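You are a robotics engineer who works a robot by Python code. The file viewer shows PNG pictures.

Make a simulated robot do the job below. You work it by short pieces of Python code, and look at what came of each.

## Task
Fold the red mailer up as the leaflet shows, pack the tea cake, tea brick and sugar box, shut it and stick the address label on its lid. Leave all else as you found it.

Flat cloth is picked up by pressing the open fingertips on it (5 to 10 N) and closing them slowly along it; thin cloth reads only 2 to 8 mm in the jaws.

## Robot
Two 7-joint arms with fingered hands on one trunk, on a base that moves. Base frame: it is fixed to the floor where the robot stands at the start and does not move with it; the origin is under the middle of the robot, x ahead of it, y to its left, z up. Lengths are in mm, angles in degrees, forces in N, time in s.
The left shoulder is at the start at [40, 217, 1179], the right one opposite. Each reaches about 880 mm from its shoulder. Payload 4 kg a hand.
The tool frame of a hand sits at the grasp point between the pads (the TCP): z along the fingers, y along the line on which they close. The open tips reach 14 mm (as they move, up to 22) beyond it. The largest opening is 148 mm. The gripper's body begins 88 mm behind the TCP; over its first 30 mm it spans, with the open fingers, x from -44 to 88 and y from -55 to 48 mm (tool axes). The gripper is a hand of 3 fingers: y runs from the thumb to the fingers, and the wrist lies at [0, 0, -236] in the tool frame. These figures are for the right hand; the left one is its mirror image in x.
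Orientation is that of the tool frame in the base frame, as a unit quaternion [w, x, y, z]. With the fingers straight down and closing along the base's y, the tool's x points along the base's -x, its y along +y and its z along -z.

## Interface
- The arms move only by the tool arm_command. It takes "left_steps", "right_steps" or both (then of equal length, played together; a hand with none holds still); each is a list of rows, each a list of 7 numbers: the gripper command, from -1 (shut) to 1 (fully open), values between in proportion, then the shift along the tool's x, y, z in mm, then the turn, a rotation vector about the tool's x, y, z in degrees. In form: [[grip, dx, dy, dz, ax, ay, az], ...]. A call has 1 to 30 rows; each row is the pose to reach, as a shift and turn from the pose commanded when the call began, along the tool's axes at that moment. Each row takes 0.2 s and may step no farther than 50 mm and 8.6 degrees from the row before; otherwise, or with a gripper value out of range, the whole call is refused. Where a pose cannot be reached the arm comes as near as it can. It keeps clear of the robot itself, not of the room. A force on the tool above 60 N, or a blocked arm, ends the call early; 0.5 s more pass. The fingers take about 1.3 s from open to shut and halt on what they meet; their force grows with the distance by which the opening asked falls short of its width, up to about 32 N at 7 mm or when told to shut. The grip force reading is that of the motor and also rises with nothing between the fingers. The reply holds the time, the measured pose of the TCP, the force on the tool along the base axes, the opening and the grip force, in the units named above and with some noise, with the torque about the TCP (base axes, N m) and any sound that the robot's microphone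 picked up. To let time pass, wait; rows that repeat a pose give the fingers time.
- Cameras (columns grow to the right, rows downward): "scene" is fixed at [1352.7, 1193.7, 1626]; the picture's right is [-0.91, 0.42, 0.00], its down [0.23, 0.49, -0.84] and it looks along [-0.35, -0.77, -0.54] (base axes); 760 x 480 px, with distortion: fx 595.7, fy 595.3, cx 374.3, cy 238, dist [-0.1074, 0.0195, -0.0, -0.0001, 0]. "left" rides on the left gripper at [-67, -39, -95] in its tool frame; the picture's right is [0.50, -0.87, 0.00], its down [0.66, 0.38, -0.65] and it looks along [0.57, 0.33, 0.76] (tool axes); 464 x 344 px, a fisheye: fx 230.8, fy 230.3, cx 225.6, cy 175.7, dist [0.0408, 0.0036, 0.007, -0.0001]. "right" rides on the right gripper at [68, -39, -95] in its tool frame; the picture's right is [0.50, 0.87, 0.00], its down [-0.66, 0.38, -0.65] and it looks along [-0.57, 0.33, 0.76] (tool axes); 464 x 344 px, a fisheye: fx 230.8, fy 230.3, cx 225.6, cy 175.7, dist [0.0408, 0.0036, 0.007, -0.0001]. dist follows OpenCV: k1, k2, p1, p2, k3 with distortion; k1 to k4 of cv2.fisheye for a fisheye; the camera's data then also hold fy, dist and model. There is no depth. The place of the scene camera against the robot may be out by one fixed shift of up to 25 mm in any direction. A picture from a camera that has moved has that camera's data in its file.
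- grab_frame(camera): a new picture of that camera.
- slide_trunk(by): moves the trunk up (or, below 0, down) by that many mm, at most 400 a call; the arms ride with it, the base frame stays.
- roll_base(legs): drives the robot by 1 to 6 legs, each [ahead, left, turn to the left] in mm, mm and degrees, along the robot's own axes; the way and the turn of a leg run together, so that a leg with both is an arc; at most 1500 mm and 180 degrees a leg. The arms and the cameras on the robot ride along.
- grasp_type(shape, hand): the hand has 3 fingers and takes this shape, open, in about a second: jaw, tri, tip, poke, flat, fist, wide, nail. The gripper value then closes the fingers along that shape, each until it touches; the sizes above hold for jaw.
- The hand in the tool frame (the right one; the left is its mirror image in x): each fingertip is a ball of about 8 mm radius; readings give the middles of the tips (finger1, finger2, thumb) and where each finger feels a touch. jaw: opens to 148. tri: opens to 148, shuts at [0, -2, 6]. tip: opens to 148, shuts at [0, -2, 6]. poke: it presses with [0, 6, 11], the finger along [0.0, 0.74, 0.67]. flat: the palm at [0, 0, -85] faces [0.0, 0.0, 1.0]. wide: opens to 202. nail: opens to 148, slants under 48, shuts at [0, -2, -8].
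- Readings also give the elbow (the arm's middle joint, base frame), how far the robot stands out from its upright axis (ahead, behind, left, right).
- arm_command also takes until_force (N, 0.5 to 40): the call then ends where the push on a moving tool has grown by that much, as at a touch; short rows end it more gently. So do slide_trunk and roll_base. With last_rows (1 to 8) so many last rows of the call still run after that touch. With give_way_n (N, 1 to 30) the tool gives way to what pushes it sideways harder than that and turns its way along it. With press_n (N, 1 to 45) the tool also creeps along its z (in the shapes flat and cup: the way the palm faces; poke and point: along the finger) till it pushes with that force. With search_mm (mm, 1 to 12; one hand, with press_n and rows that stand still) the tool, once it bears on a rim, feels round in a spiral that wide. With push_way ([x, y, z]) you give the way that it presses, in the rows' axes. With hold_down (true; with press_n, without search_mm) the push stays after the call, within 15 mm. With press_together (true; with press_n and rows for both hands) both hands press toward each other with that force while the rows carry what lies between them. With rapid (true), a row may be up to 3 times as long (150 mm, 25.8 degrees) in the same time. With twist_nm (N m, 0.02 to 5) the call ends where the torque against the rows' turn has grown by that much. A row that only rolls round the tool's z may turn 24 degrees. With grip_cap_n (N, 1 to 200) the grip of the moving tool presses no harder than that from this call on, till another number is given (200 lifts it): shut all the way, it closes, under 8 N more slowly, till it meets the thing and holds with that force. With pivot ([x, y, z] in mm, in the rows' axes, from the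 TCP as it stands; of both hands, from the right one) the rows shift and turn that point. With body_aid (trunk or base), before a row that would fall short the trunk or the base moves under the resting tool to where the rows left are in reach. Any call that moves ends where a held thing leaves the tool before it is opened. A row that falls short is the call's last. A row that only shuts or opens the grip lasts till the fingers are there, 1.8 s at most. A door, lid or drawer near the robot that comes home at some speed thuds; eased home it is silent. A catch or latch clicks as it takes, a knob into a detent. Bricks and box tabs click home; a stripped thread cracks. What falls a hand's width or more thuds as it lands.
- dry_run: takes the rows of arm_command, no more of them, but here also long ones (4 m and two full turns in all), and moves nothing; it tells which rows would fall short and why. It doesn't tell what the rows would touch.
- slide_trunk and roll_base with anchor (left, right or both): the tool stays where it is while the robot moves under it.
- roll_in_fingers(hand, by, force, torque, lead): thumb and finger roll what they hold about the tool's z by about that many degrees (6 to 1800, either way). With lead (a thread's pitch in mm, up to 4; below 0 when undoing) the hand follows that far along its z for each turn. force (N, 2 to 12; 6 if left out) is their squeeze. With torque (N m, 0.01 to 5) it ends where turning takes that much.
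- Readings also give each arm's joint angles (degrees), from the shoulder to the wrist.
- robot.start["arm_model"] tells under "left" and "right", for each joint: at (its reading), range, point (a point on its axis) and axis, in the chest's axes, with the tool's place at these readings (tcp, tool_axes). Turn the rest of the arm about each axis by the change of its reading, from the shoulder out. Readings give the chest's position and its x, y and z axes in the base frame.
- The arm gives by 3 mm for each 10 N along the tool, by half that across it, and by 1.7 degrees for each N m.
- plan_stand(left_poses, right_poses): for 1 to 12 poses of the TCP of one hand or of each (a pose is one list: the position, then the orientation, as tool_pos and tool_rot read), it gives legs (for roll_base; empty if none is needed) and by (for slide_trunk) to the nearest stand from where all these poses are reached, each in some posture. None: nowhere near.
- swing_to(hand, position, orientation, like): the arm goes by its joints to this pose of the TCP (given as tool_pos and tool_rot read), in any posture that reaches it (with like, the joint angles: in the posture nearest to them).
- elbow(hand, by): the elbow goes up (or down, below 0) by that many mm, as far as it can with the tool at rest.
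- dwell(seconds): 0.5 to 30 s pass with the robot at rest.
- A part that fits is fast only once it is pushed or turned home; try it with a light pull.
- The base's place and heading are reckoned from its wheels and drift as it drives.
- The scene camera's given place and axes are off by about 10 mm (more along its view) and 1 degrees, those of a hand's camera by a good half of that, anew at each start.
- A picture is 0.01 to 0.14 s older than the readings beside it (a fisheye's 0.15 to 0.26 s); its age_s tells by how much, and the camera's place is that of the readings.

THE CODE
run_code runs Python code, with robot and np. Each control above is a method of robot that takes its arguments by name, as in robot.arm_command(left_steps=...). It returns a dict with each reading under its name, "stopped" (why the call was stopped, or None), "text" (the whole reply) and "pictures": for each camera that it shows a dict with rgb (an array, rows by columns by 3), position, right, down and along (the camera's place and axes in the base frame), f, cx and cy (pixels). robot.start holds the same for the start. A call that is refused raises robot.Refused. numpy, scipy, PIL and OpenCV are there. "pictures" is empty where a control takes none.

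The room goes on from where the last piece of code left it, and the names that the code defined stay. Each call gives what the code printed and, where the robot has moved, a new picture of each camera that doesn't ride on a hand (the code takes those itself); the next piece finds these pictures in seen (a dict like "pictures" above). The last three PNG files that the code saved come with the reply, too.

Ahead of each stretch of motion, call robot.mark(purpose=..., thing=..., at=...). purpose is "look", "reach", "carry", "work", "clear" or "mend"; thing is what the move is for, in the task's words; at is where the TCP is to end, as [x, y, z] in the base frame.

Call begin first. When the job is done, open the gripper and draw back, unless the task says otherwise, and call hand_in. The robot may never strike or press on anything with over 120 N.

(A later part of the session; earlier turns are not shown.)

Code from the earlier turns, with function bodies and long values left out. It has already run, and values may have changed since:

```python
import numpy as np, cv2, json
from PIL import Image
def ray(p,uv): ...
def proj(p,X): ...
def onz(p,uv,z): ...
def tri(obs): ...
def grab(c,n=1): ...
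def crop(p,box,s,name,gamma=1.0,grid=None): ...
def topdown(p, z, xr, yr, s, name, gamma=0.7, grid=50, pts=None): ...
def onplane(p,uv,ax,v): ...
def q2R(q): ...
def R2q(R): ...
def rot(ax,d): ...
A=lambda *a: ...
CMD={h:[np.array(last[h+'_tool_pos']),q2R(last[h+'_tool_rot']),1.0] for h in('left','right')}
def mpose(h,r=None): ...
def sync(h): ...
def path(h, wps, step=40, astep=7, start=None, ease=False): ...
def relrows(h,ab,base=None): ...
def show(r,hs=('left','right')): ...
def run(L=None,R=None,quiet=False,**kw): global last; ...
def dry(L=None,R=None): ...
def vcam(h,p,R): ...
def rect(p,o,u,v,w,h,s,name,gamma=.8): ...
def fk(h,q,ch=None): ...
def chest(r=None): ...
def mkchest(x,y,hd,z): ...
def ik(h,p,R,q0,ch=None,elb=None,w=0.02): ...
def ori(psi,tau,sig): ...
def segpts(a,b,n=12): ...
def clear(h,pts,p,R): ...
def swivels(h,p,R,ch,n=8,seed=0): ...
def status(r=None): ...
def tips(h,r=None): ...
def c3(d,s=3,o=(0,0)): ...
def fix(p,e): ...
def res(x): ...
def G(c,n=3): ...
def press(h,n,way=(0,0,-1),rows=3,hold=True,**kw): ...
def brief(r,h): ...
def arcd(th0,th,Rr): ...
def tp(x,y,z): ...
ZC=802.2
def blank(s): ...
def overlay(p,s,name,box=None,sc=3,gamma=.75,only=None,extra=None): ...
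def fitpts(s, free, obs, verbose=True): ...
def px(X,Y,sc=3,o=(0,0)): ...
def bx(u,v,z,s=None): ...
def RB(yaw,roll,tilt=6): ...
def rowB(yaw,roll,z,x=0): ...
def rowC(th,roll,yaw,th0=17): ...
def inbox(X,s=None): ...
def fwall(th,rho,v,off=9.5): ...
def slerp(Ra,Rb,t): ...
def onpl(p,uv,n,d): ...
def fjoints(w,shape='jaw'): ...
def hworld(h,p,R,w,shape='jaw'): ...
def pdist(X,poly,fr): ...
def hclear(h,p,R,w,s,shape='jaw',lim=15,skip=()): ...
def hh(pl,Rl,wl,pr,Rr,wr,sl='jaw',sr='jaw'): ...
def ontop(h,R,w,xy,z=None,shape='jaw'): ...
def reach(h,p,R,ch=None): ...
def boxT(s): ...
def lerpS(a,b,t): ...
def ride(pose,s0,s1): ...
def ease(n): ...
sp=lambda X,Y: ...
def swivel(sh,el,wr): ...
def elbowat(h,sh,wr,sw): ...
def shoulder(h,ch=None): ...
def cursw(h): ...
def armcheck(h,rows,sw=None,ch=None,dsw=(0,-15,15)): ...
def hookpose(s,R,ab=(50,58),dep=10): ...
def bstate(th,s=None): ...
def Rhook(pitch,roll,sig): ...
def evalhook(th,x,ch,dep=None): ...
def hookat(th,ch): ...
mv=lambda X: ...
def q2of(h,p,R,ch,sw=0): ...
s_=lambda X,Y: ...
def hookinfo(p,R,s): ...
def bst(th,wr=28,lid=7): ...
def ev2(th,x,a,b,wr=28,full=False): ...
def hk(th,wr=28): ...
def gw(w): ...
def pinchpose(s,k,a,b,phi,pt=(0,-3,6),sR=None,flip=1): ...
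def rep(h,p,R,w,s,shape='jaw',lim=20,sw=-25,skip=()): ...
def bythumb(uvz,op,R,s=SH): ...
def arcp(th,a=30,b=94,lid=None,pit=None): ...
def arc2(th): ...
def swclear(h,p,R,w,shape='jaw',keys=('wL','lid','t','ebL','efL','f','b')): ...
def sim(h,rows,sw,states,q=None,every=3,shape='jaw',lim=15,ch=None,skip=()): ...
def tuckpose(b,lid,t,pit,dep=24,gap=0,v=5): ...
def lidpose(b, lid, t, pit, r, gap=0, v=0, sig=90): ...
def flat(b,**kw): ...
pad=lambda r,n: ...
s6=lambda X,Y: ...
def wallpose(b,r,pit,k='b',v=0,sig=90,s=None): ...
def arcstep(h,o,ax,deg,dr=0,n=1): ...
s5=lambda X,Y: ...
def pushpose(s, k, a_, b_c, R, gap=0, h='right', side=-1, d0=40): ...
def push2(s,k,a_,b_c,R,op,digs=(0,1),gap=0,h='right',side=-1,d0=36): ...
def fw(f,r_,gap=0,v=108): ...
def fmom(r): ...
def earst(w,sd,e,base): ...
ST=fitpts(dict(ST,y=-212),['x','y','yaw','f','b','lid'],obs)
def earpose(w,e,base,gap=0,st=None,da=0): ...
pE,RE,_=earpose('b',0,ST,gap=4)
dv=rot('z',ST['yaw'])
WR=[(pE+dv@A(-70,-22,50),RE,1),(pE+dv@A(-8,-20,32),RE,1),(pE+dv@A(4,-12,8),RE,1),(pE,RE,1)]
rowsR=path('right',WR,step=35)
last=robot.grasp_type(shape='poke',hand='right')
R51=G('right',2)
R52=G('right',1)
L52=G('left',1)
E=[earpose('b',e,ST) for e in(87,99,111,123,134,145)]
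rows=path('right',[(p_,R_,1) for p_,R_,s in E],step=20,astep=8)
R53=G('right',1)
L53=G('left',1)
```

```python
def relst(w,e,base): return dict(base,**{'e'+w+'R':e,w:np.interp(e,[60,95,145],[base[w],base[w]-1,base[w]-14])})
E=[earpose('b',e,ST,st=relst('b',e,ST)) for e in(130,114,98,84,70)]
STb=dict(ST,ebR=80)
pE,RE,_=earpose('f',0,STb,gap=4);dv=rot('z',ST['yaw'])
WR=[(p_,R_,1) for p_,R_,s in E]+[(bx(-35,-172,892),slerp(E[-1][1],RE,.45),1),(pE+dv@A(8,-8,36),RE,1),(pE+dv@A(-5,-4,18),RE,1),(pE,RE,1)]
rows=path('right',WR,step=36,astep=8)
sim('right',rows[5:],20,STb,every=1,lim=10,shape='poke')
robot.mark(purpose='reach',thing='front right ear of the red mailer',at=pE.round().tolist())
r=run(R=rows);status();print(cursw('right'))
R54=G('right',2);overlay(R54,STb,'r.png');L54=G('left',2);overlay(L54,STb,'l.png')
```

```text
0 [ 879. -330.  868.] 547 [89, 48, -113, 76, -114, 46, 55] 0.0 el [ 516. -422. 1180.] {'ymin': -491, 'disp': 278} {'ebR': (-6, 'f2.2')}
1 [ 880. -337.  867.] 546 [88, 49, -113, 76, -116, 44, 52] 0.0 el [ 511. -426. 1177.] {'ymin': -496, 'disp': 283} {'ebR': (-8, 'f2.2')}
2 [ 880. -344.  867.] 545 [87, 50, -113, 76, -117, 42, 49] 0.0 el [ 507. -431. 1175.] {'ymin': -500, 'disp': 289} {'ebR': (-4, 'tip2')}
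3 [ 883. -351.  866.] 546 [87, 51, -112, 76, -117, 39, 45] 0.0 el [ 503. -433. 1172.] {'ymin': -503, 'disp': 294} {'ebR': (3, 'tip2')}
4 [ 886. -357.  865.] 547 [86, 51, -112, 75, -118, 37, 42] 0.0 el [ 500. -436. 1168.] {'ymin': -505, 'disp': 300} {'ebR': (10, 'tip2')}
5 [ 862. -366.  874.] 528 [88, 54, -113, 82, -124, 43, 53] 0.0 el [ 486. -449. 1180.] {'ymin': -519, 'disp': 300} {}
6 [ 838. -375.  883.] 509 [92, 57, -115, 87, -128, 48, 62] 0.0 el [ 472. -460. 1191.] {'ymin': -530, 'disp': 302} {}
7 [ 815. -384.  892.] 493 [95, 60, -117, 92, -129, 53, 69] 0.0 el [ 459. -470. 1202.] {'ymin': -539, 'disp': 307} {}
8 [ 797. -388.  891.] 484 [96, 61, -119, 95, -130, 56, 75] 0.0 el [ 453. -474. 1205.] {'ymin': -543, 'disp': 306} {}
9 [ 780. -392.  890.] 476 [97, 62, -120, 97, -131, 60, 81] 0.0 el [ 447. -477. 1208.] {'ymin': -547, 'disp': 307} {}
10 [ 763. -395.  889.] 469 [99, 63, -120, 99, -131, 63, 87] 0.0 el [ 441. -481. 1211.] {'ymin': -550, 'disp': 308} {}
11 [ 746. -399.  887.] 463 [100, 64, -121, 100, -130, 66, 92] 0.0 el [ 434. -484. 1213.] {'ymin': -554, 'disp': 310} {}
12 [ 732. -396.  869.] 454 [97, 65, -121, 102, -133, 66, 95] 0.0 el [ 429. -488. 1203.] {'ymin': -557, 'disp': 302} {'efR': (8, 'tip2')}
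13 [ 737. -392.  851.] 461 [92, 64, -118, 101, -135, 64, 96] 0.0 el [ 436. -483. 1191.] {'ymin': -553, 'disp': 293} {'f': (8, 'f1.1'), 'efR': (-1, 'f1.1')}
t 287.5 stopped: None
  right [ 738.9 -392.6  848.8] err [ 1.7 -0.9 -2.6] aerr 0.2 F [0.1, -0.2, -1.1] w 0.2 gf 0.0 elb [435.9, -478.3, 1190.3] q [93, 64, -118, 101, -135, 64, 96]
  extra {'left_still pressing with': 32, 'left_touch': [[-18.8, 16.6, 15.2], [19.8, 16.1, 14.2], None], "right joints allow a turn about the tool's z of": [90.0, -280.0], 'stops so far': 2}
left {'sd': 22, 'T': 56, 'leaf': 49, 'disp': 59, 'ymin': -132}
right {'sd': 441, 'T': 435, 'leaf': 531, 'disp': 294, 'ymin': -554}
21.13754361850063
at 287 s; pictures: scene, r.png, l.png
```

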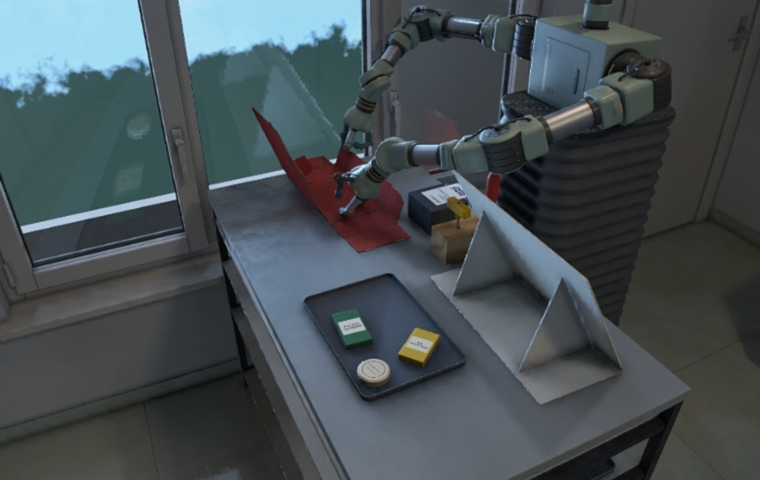

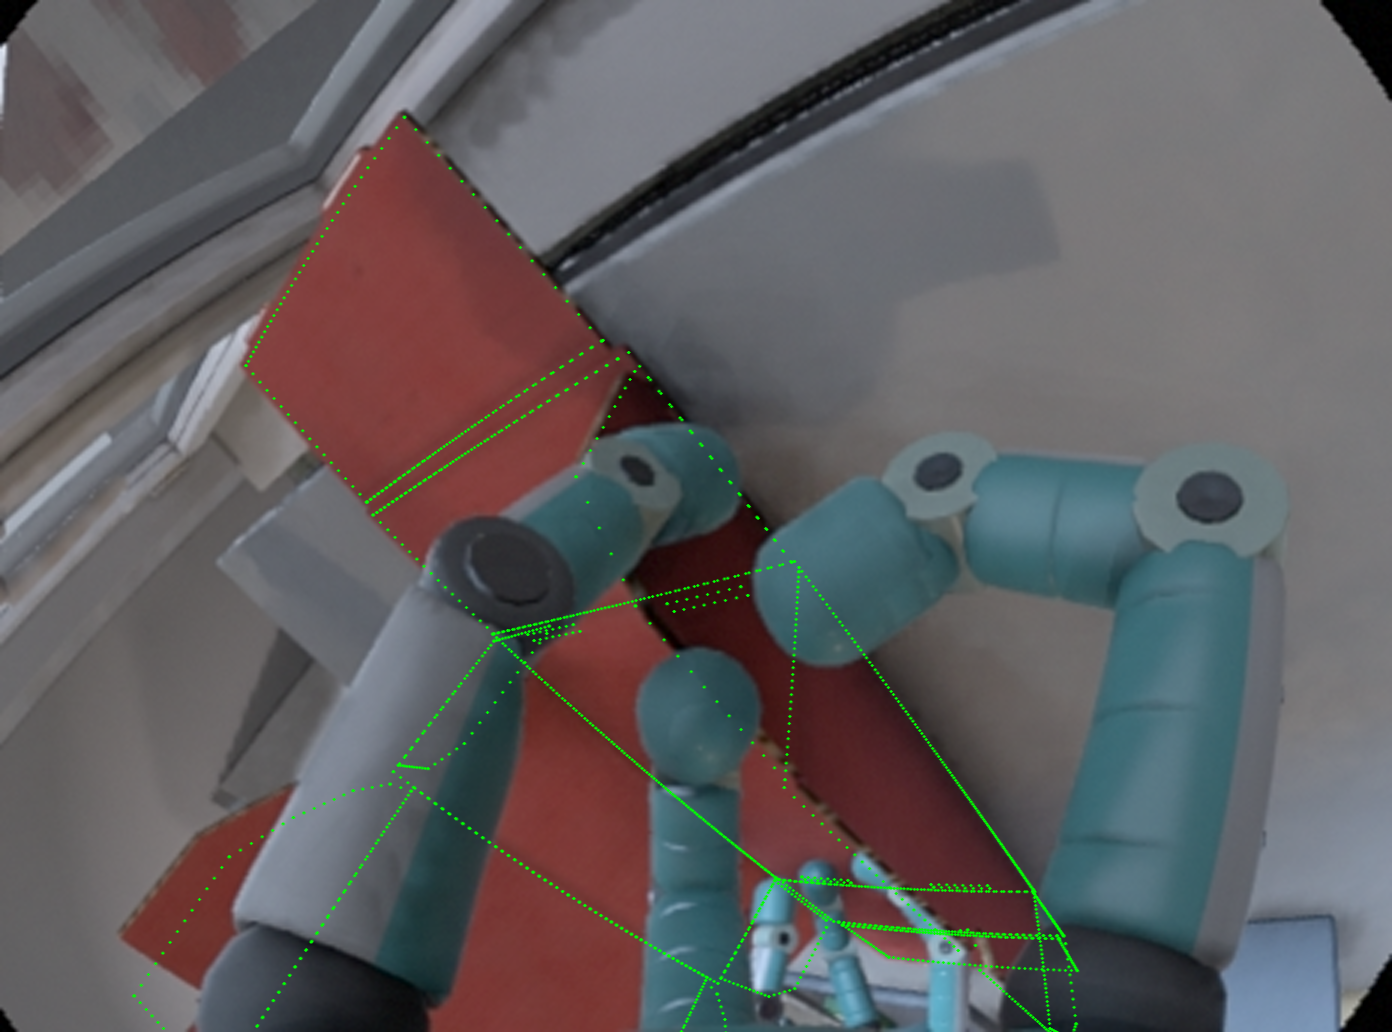

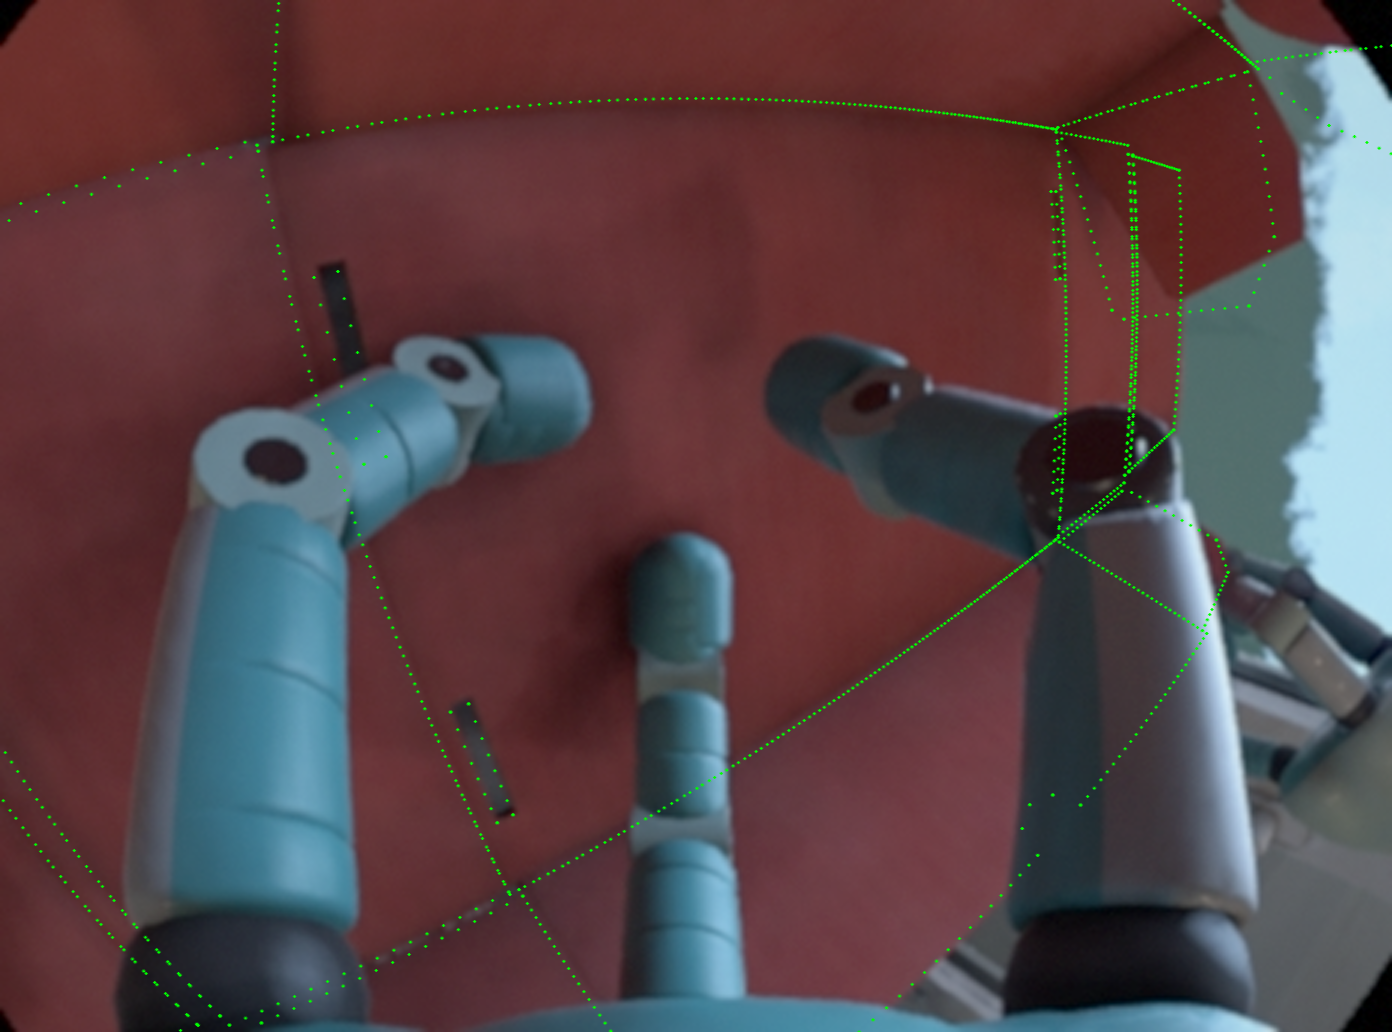

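```python
import inspect
print(ST,STb)
status()
```

```text
{'x': 839.5780210574069, 'y': -210.0369649673408, 'yaw': 3.309001140155361, 'z': 802.2, 'f': 74.68183984871536, 'b': 79.01941637439792, 'lid': 7.065333441661393, 'wR': 32.6, 't': 0} {'x': 839.5780210574069, 'y': -210.0369649673408, 'yaw': 3.309001140155361, 'z': 802.2, 'f': 74.68183984871536, 'b': 79.01941637439792, 'lid': 7.065333441661393, 'wR': 32.6, 't': 0, 'ebR': 80}
left {'sd': 22, 'T': 56, 'leaf': 49, 'disp': 59, 'ymin': -132}
right {'sd': 441, 'T': 435, 'leaf': 531, 'disp': 294, 'ymin': -554}
at 287 s; pictures: none, as the robot has not moved
```

```python
S55=G('scene',4);L55=G('left',3);R55=G('right',3)
overlay(S55,dict(STb,b=64),'a.png',(200,20,520,240),4)
overlay(L55,dict(STb,b=64),'b.png',None,2)
overlay(R55,dict(STb,b=64),'c.png',None,2)
```

```text
at 287 s; pictures: a.png, b.png, c.png
```

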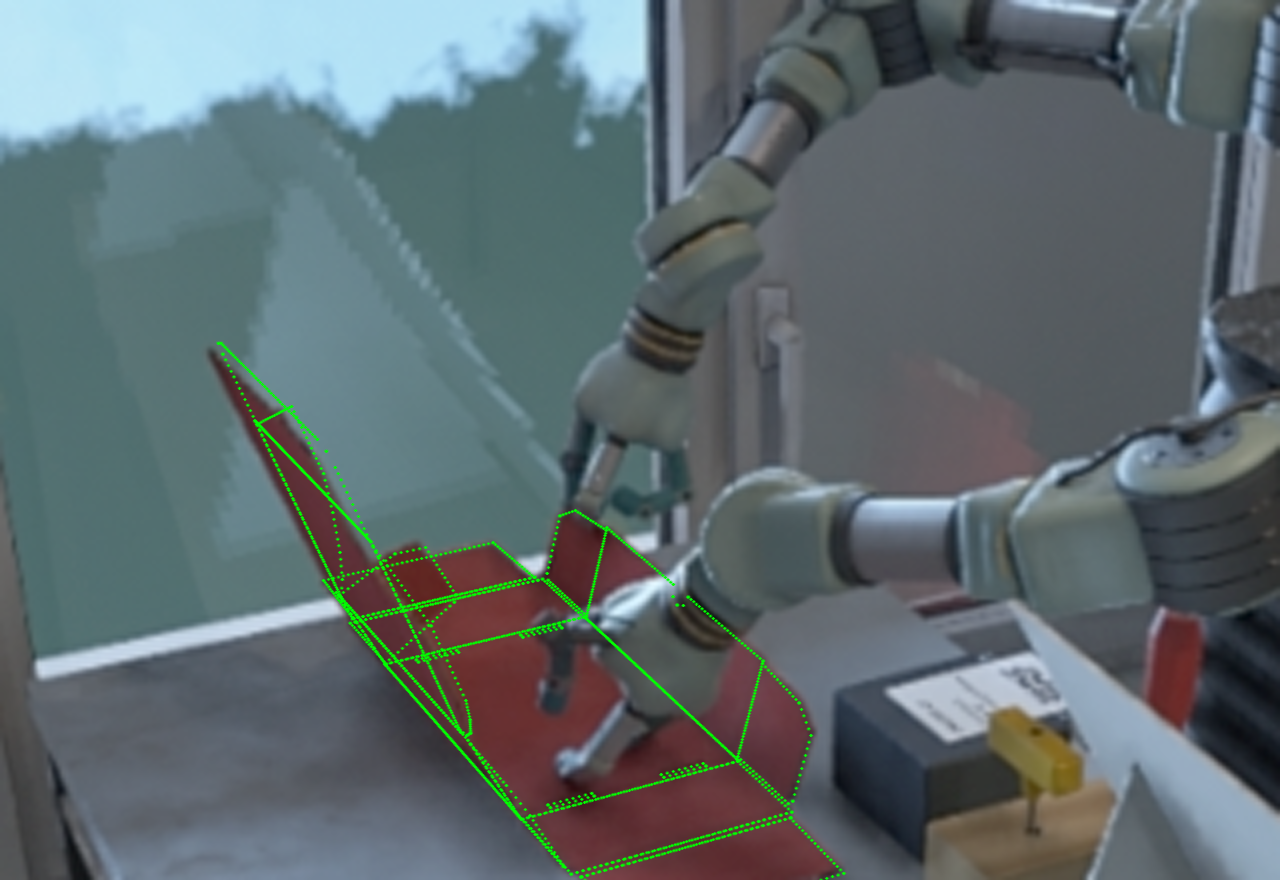

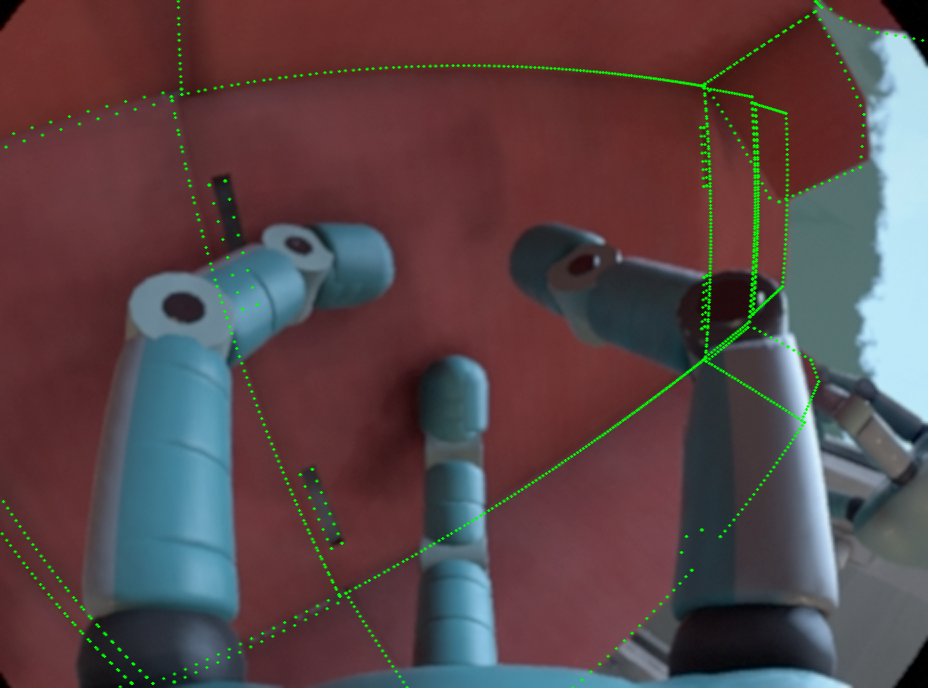

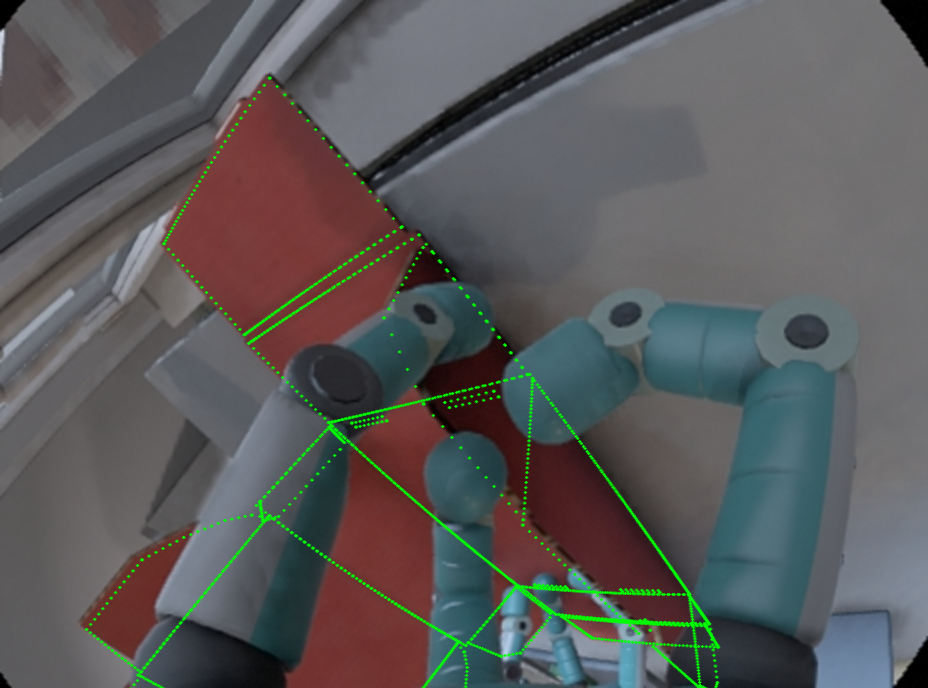

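```python
ST=dict(STb,b=64,ebR=78)
es=[0,8,16,25,35,47,60,73,86,100,112,124,134,142]
rows=[];sts=[]
for e in es:
    p,R,s=earpose('f',e,ST);rows.append((p,R,1.));sts.append(s)
q=sim('right',rows,cursw('right'),sts,every=1,shape='poke',lim=12)
pl,Rl=mpose('left')
for p,R,g in rows[::3]: print(hh(pl,Rl,36,p,R,148,'jaw','poke'))
print(last['right_wrist_force'],last['left_wrist_force'])
```

```text
0 [ 741. -391.  852.] 464 [94, 63, -120, 100, -133, 64, 96] 0.0 el [ 439. -481. 1193.] {'ymin': -550, 'disp': 294} {'f': (11, 'f1.1'), 'efR': (0, 'f2.2')}
1 [ 760. -391.  857.] 481 [94, 61, -119, 95, -129, 63, 93] 0.0 el [ 452. -473. 1195.] {'ymin': -542, 'disp': 296} {'efR': (0, 'tip2')}
2 [ 775. -390.  857.] 494 [94, 59, -118, 92, -126, 62, 91] 0.0 el [ 462. -466. 1193.] {'ymin': -536, 'disp': 298} {'efR': (0, 'tip2')}
3 [ 784. -388.  857.] 502 [93, 58, -118, 89, -124, 61, 89] 0.0 el [ 468. -462. 1192.] {'ymin': -531, 'disp': 298} {'efR': (0, 'tip2')}
4 [ 792. -384.  857.] 512 [93, 56, -117, 87, -121, 60, 87] 0.0 el [ 475. -457. 1192.] {'ymin': -526, 'disp': 298} {'efR': (0, 'tip2')}
5 [ 801. -378.  857.] 521 [93, 55, -117, 84, -118, 60, 85] 0.0 el [ 484. -450. 1191.] {'ymin': -519, 'disp': 295} {'efR': (0, 'tip2')}
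6 [ 808. -369.  859.] 529 [92, 53, -116, 81, -114, 61, 83] 0.0 el [ 492. -443. 1191.] {'ymin': -512, 'disp': 291} {'efR': (0, 'tip2')}
7 [ 809. -358.  864.] 529 [93, 52, -117, 81, -112, 61, 79] 0.0 el [ 496. -440. 1195.] {'ymin': -509, 'disp': 285} {'f': (10, 'f0.1'), 'efR': (0, 'tip2')}
8 [ 807. -346.  869.] 526 [94, 52, -117, 82, -111, 62, 76] 0.0 el [ 497. -438. 1200.] {'ymin': -508, 'disp': 277} {'f': (7, 'f0.1'), 'efR': (0, 'tip2')}
9 [ 803. -333.  873.] 521 [95, 51, -118, 84, -109, 62, 74] 0.0 el [ 499. -437. 1204.] {'ymin': -506, 'disp': 268} {'f': (10, 'f0.1'), 'efR': (0, 'tip2')}
10 [ 797. -321.  875.] 512 [96, 51, -118, 87, -111, 63, 74] 0.0 el [ 499. -437. 1207.] {'ymin': -506, 'disp': 256} {'efR': (0, 'tip2')}
11 [ 790. -311.  875.] 502 [97, 51, -119, 90, -113, 63, 75] 0.0 el [ 498. -437. 1209.] {'ymin': -507, 'disp': 245} {'efR': (0, 'tip2')}
12 [ 782. -302.  874.] 492 [97, 52, -119, 92, -115, 63, 75] 0.0 el [ 497. -439. 1209.] {'ymin': -508, 'disp': 235} {'f': (11, 'f0.1'), 'efR': (0, 'tip2')}
13 [ 775. -296.  872.] 485 [97, 52, -119, 94, -116, 63, 76] 0.0 el [ 495. -440. 1209.] {'ymin': -509, 'disp': 228} {'f': (10, 'f0.1'), 'efR': (0, 'tip2')}
(184, 'f2.0', 'f1.0')
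(168, 'f2.0', 'f1.0')
(148, 'f2.0', 'f1.0')
(117, 'f2.0', 'f1.0')
(98, 'f2.0', 'f1.0')
[0.1, -0.2, -1.1] [2.6, -4.8, 31.9]
at 287 s; pictures: none, as the robot has not moved
```

```python
robot.mark(purpose='work',thing='front right ear of the red mailer',at=rows[12][0].round().tolist())
r=run(R=path('right',rows[:13],step=20,astep=5))
print(r.get('right_touch'));status()
S56=G('scene',3);L56=G('left',2);R56=G('right',2)
overlay(S56,sts[12],'a.png',(240,80,440,240),6)
overlay(L56,sts[12],'b.png',None,2)
overlay(R56,sts[12],'c.png',None,2)
```

```text
t 290.8 stopped: None
  right [ 784.9 -302.2  871.6] err [ 2.9  0.1 -2.2] aerr 0.1 F [0.3, -1.1, 0.1] w 0.2 gf 0.0 elb [497.3, -437.1, 1204.7] q [95, 52, -116, 92, -116, 65, 75]
  extra {'left_still pressing with': 32, 'left_touch': [[-19.2, 16.2, 14.1], [18.7, 15.3, 14.2], None], 'right_touch': [None, None, [1.3, 7.1, 6.9]], "right joints allow a turn about the tool's z of": [100.0, -250.0], 'stops so far': 2}
[None, None, [1.3, 7.1, 6.9]]
left {'sd': 22, 'T': 56, 'leaf': 49, 'disp': 58, 'ymin': -132}
right {'sd': 429, 'T': 373, 'leaf': 471, 'disp': 235, 'ymin': -511}
at 291 s; pictures: scene, a.png, b.png, c.png
```

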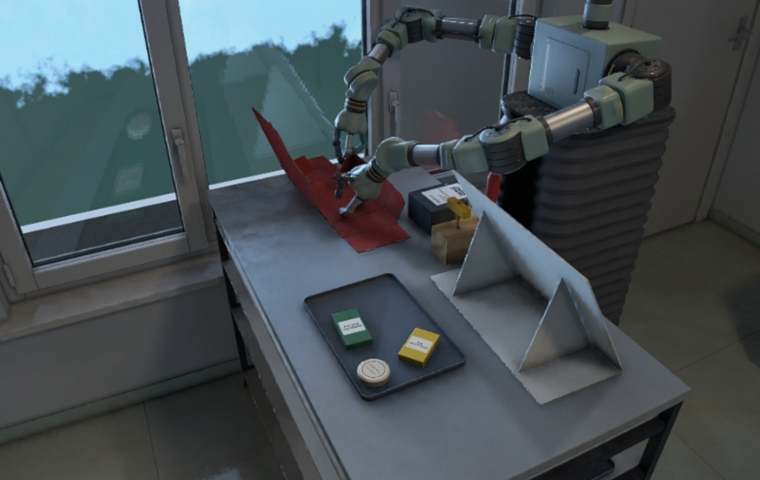

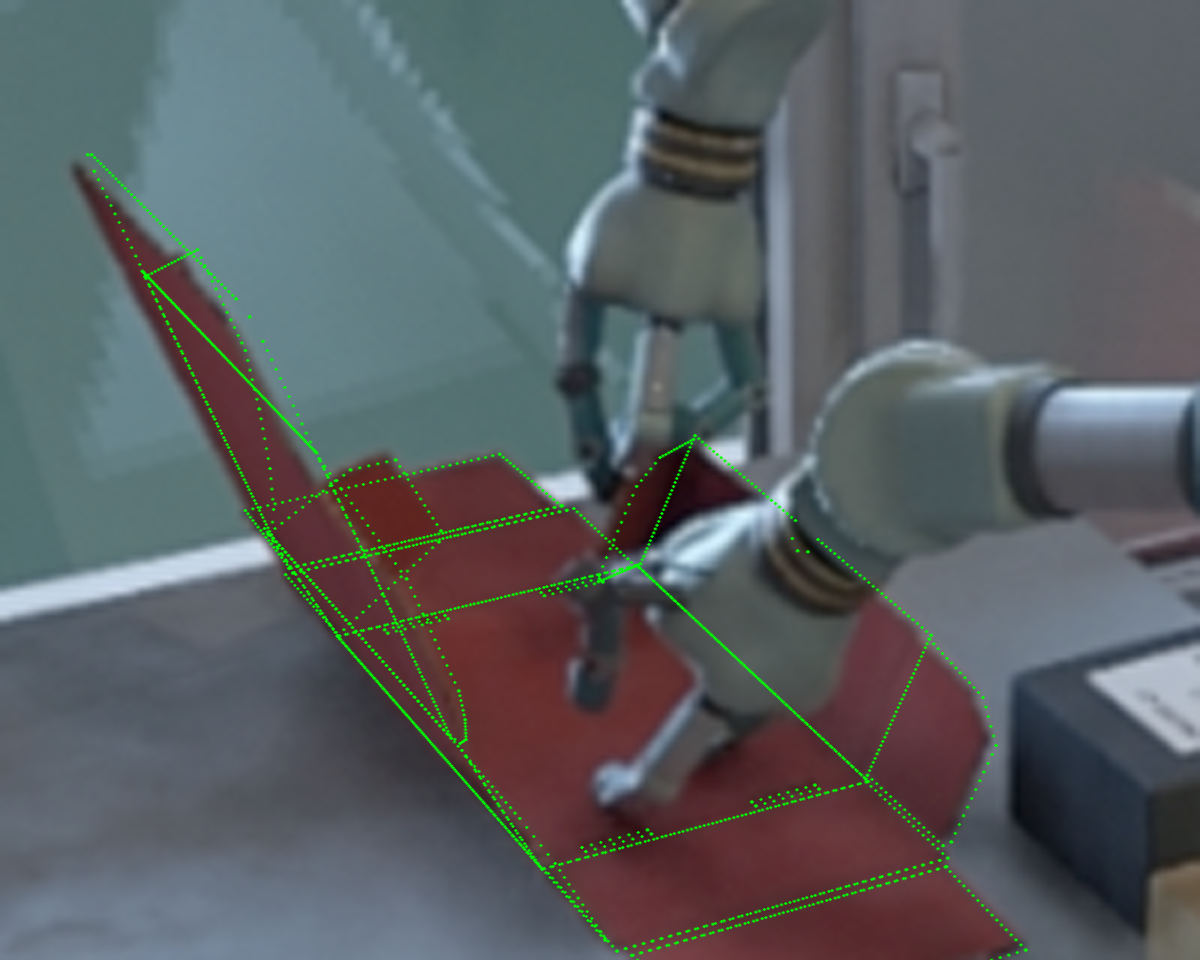

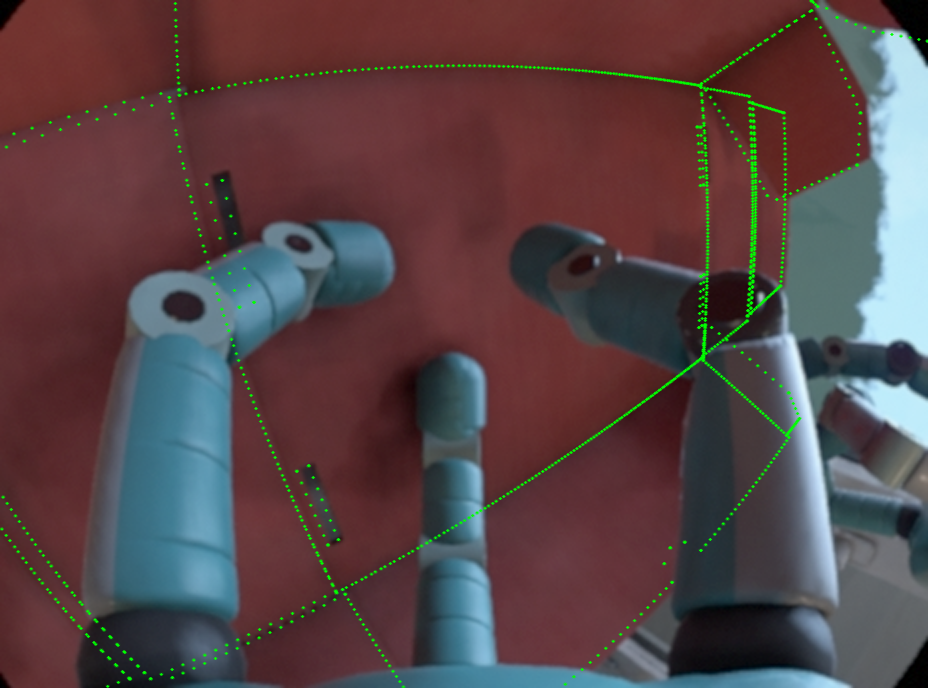

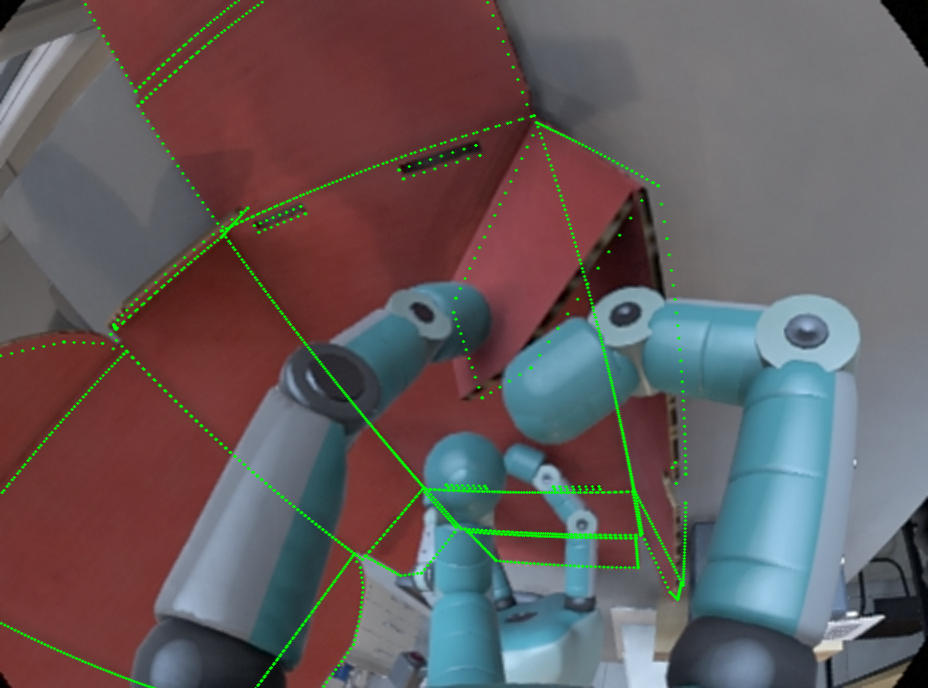

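```python
t=fitpts(sts[12],['f','efR'],[(R56,'efR',5,px(640,187,2)),(R56,'efR',4,px(463,400,2))])
s2=dict(ST,f=64.5,efR=139);p,R,_=earpose('f',139,ST,st=s2)
rw=[(p,R,1.)];ss=[s2]
for e,f_ in((130,67),(120,69),(110,71),(100,72),(90,73),(80,74),(70,74),(62,74)):
    s_2=dict(ST,f=f_,efR=e);p,R,_=earpose('f',e,ST,st=s_2);rw.append((p,R,1.));ss.append(s_2)
for a,b in zip(rw,ss): print(a[0].round(),hclear('right',a[0],a[1],148,b,'poke',8))
robot.mark(purpose='work',thing='front right ear of the red mailer',at=rw[-1][0].round().tolist())
r=run(R=path('right',rw[:1]+rw[:1]+rw[1:],step=12,astep=5))
print(r.get('right_touch'));status()
S57=G('scene',3);R57=G('right',2)
overlay(S57,dict(ST,f=74,efR=76),'a.png',(240,80,440,240),6)
overlay(R57,dict(ST,f=74,efR=76),'c.png',None,2)
```

```text
{'f': 65.9, 'efR': 116.4} res [ -0.5   0.3   0.8 -27.4]
[ 780. -298.  872.] {'efR': (0, 'tip2')}
[ 788. -305.  873.] {'efR': (0, 'tip2')}
[ 795. -314.  874.] {'efR': (0, 'tip2')}
[ 800. -323.  873.] {'efR': (0, 'tip2')}
[ 803. -333.  873.] {'efR': (0, 'tip2')}
[ 803. -343.  872.] {'efR': (0, 'tip2')}
[ 803. -352.  871.] {'efR': (0, 'tip2')}
[ 799. -361.  869.] {'efR': (0, 'tip2')}
[ 795. -368.  868.] {'efR': (0, 'tip2')}
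t 293.5 stopped: None
  right [ 796.8 -367.3  866.2] err [ 1.8  0.8 -2. ] aerr 0.4 F [0.9, 0.2, 0.3] w 0.2 gf 0.1 elb [483.5, -451.8, 1196.4] q [93, 55, -115, 86, -116, 63, 83]
  extra {'left_still pressing with': 32, 'left_touch': [[-19.3, 16.8, 15.2], [18.9, 16.2, 15.3], None], "right joints allow a turn about the tool's z of": [90.0, -260.0], 'stops so far': 2}
None
left {'sd': 23, 'T': 56, 'leaf': 49, 'disp': 58, 'ymin': -132}
right {'sd': 441, 'T': 432, 'leaf': 524, 'disp': 290, 'ymin': -522}
at 293 s; pictures: scene, a.png, c.png
```

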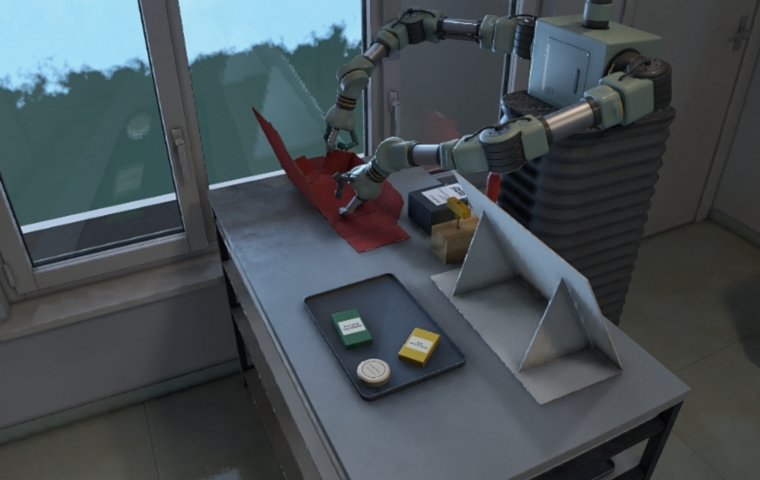

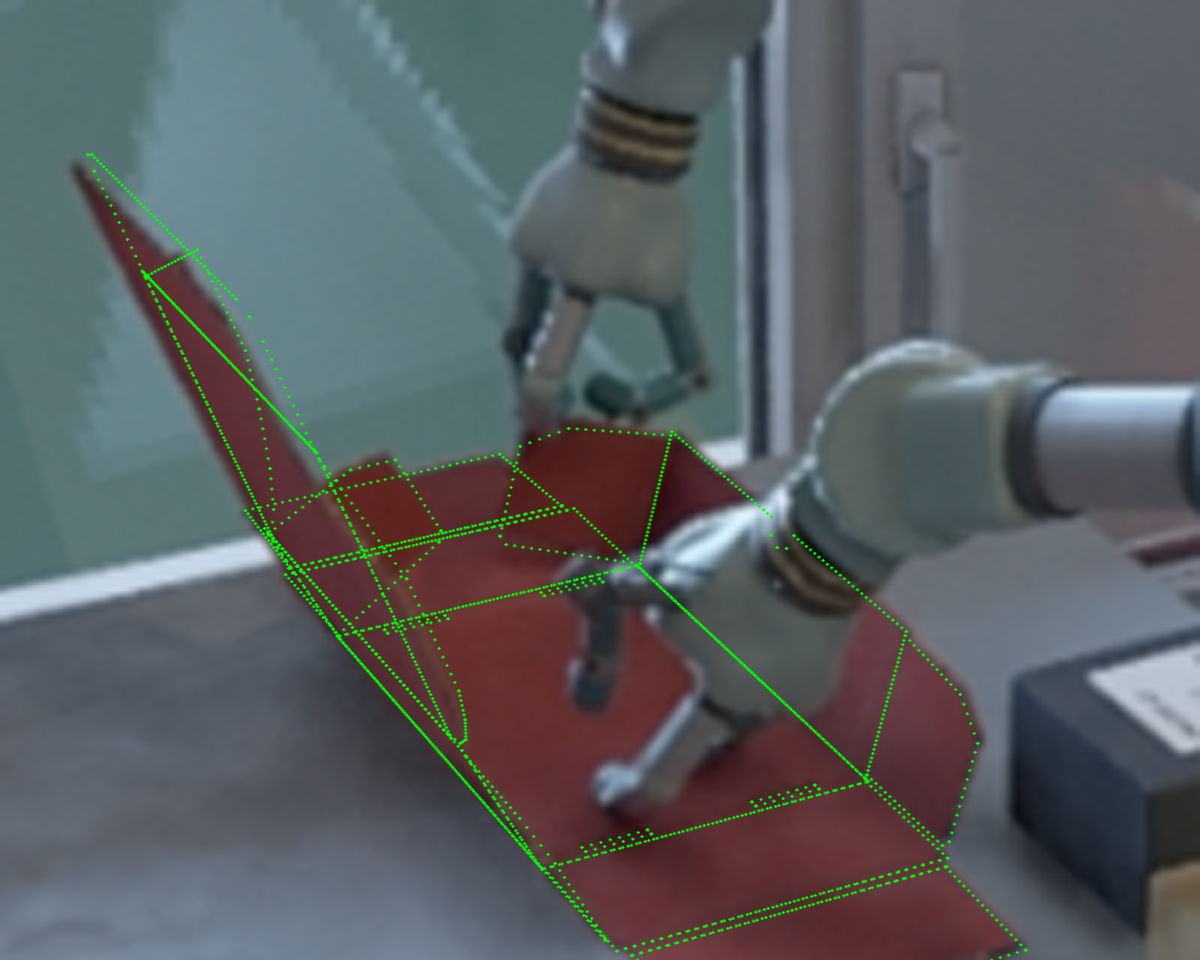

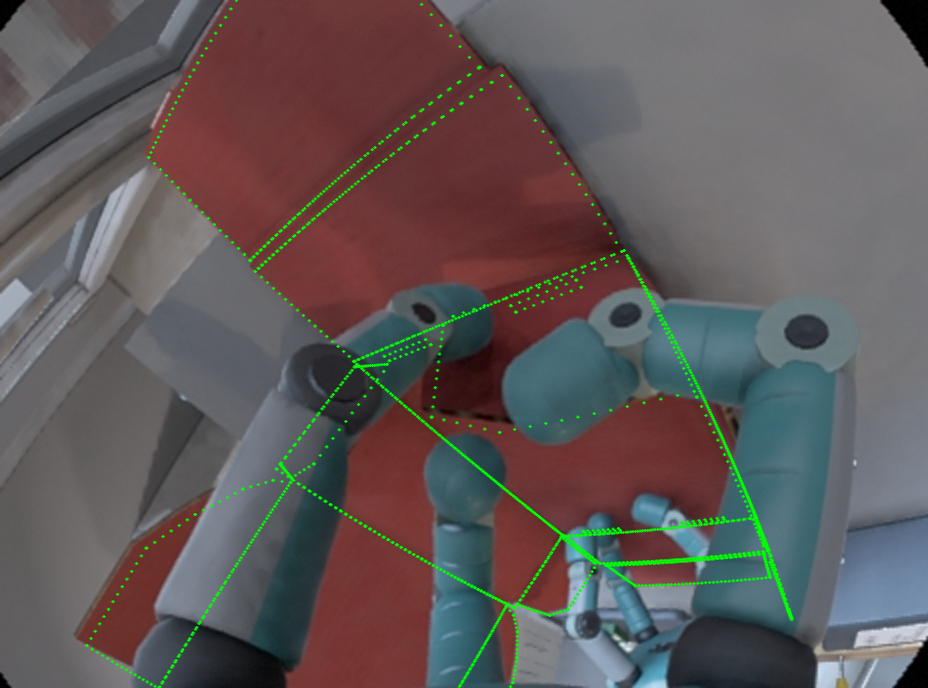

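```python
L57=G('left',3)
crop(S57,(240,90,400,210),7,'a.png') if False else None
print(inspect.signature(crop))
ST=dict(ST,f=73,efR=72)
def big(p,box,sc,name,gamma=.6):
    x0,y0,x1,y1=box;im=(255*(p['rgb'][y0:y1,x0:x1]/255.)**gamma).astype(np.uint8);Image.fromarray(cv2.resize(im,None,fx=sc,fy=sc,interpolation=cv2.INTER_CUBIC)).save(name)
big(S57,(240,90,400,210),7,'a.png');big(R57,(0,150,240,344),5,'b.png');big(R56,(0,100,260,344),4,'c.png')
```

```text
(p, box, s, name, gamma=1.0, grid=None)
at 293 s; pictures: a.png, b.png, c.png
```

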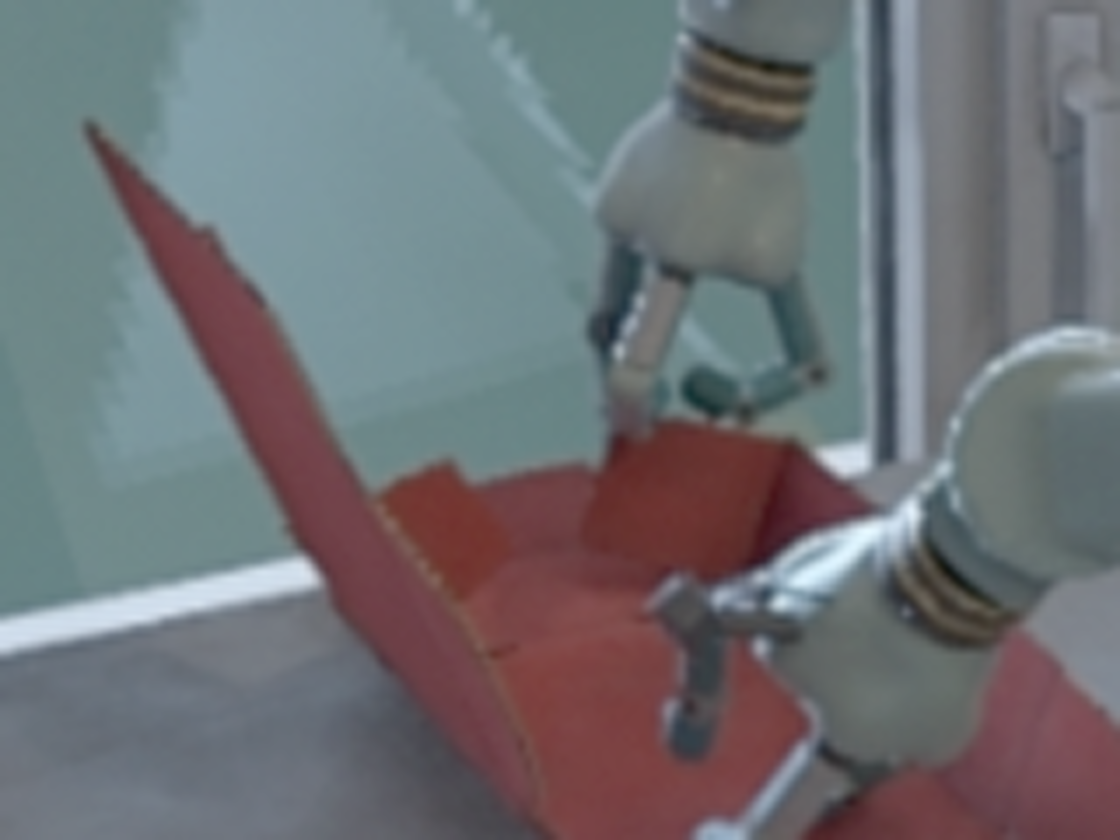

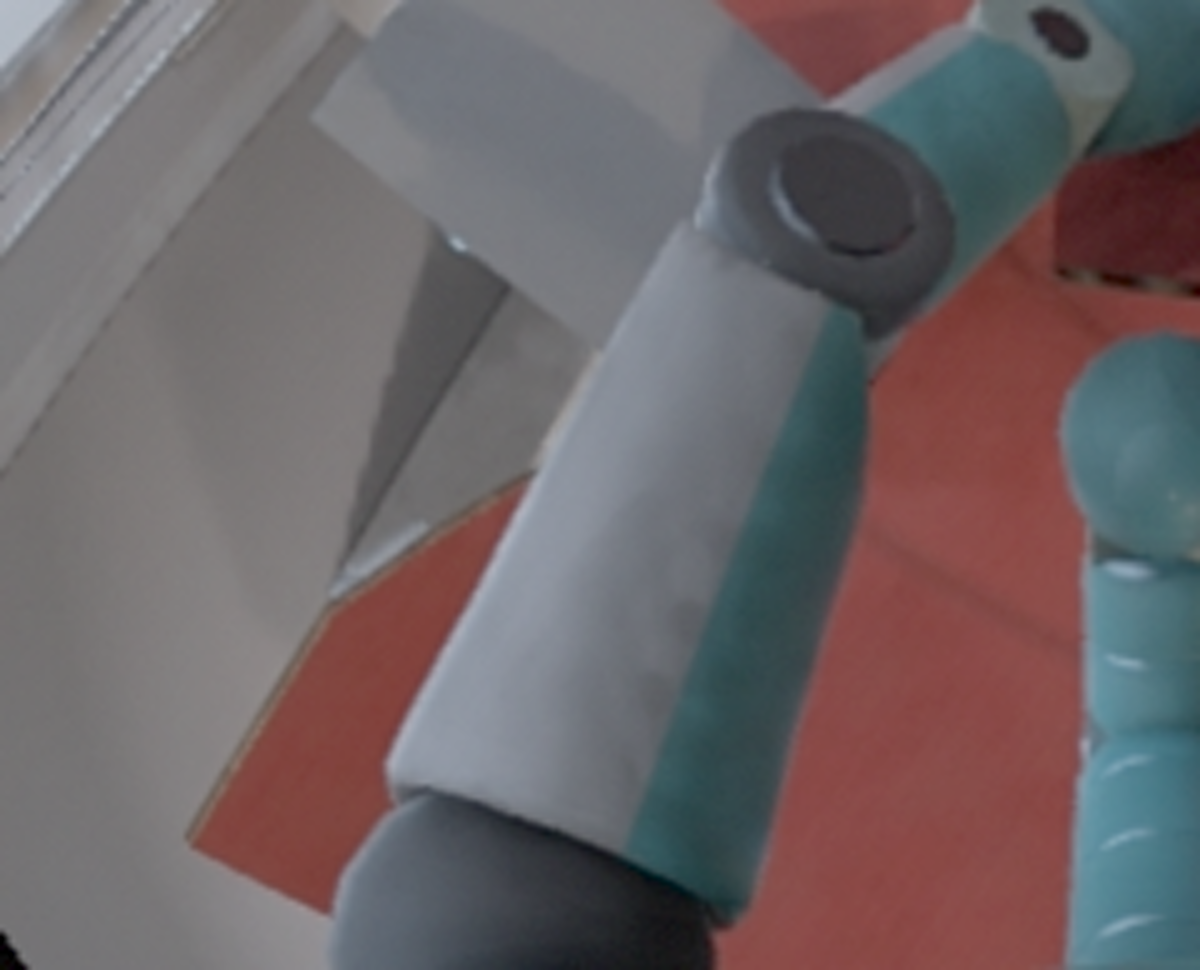

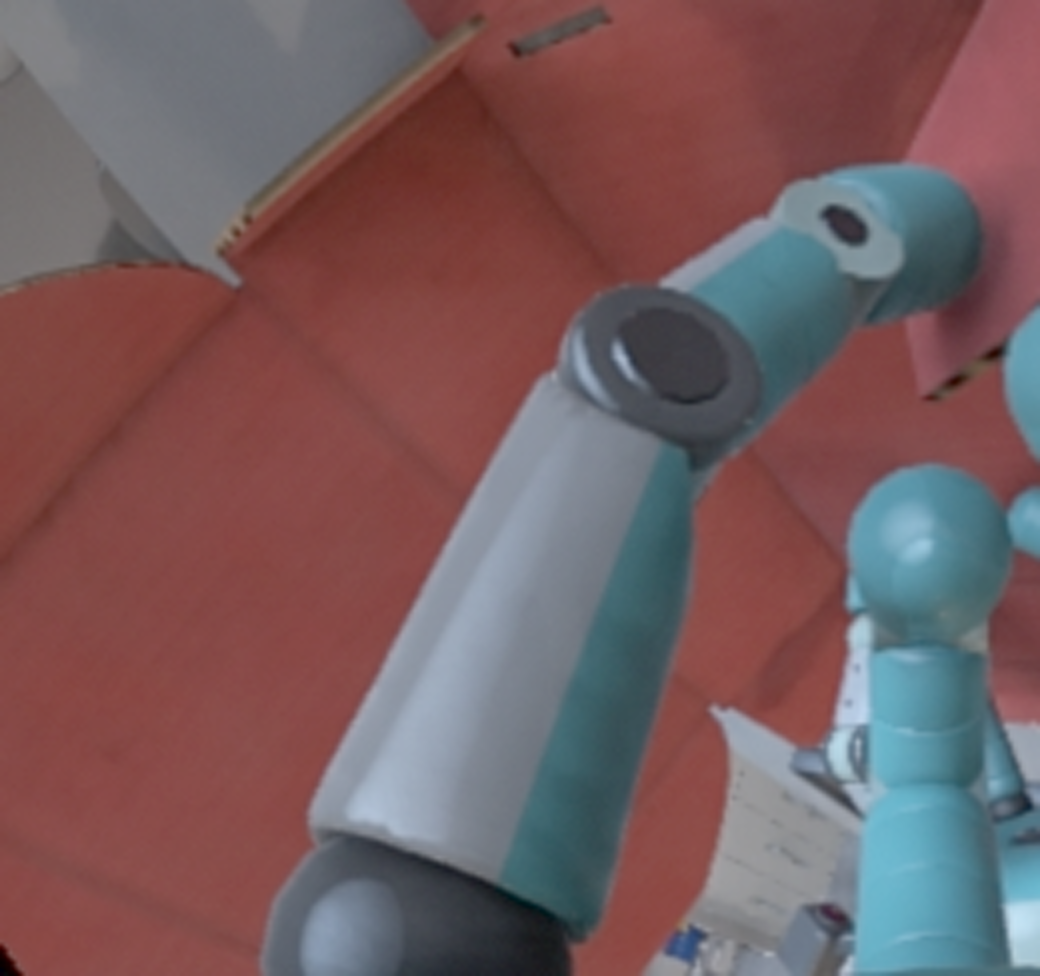

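```python
obs=[(S57,'t',1,px(90,125,7,(240,90))),(S57,'wR',5,px(210,230,7,(240,90))),(S57,'ebR',3,px(447,460,7,(240,90))),
(R57,'wR',5,px(188,843,5,(0,150))),(R57,'wR',4,px(328,605,5,(0,150))),
(R56,'lid',0,px(240,286,4,(0,100))),(R56,'lid',3,px(712,708,4,(0,100))),(R56,'ebR',3,px(480,20,4,(0,100))) ,(R56,'ebR',5,px(222,250,4,(0,100)))]
obs=obs[:7]+obs[8:]
t=fitpts(ST,['b','lid','wR','ebR'],obs)
ST=t
for b in (64,70,74,78,82,86,90):
    s=dict(ST,b=b);Pn,F=blank(s);w=inbox(Pn['wR'],s);e=inbox(Pn['ebR'],s)
    print(b,'wing',[(int(p[0]),int(p[1]),int(p[2]-ZC)) for p in w[1:6]],'ear top',(e[3:5,2]-ZC).round(1))
```

```text
{'b': 65.6, 'lid': 3.6, 'wR': 26.7, 'ebR': 67.5} res [ 1.1  1.5 -0.2 -0.7 -0.   0.2  2.5 -1.1  3.6 -0.3  3.4  4.4 -0.1  0.4  2.5  2.4]
64 wing [(109, -122, 75), (107, -137, 89), (107, -154, 113), (110, -167, 137), (132, -167, 191)] ear top [78.5 81.3]
70 wing [(101, -122, 78), (97, -137, 91), (95, -154, 115), (96, -167, 140), (112, -167, 195)] ear top [74.1 79.4]
74 wing [(96, -122, 79), (91, -137, 92), (87, -154, 116), (86, -167, 140), (98, -167, 197)] ear top [70.8 77.6]
78 wing [(90, -122, 80), (84, -137, 93), (79, -154, 116), (76, -167, 141), (85, -167, 198)] ear top [67.  75.5]
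82 wing [(85, -122, 80), (78, -137, 93), (71, -154, 115), (66, -167, 140), (71, -167, 198)] ear top [63. 73.]
86 wing [(79, -122, 80), (71, -137, 92), (63, -154, 114), (57, -167, 139), (57, -167, 197)] ear top [58.6 70.2]
90 wing [(73, -122, 80), (65, -137, 92), (55, -154, 113), (47, -167, 137), (43, -167, 194)] ear top [54. 67.]
at 293 s; pictures: none, as the robot has not moved
```

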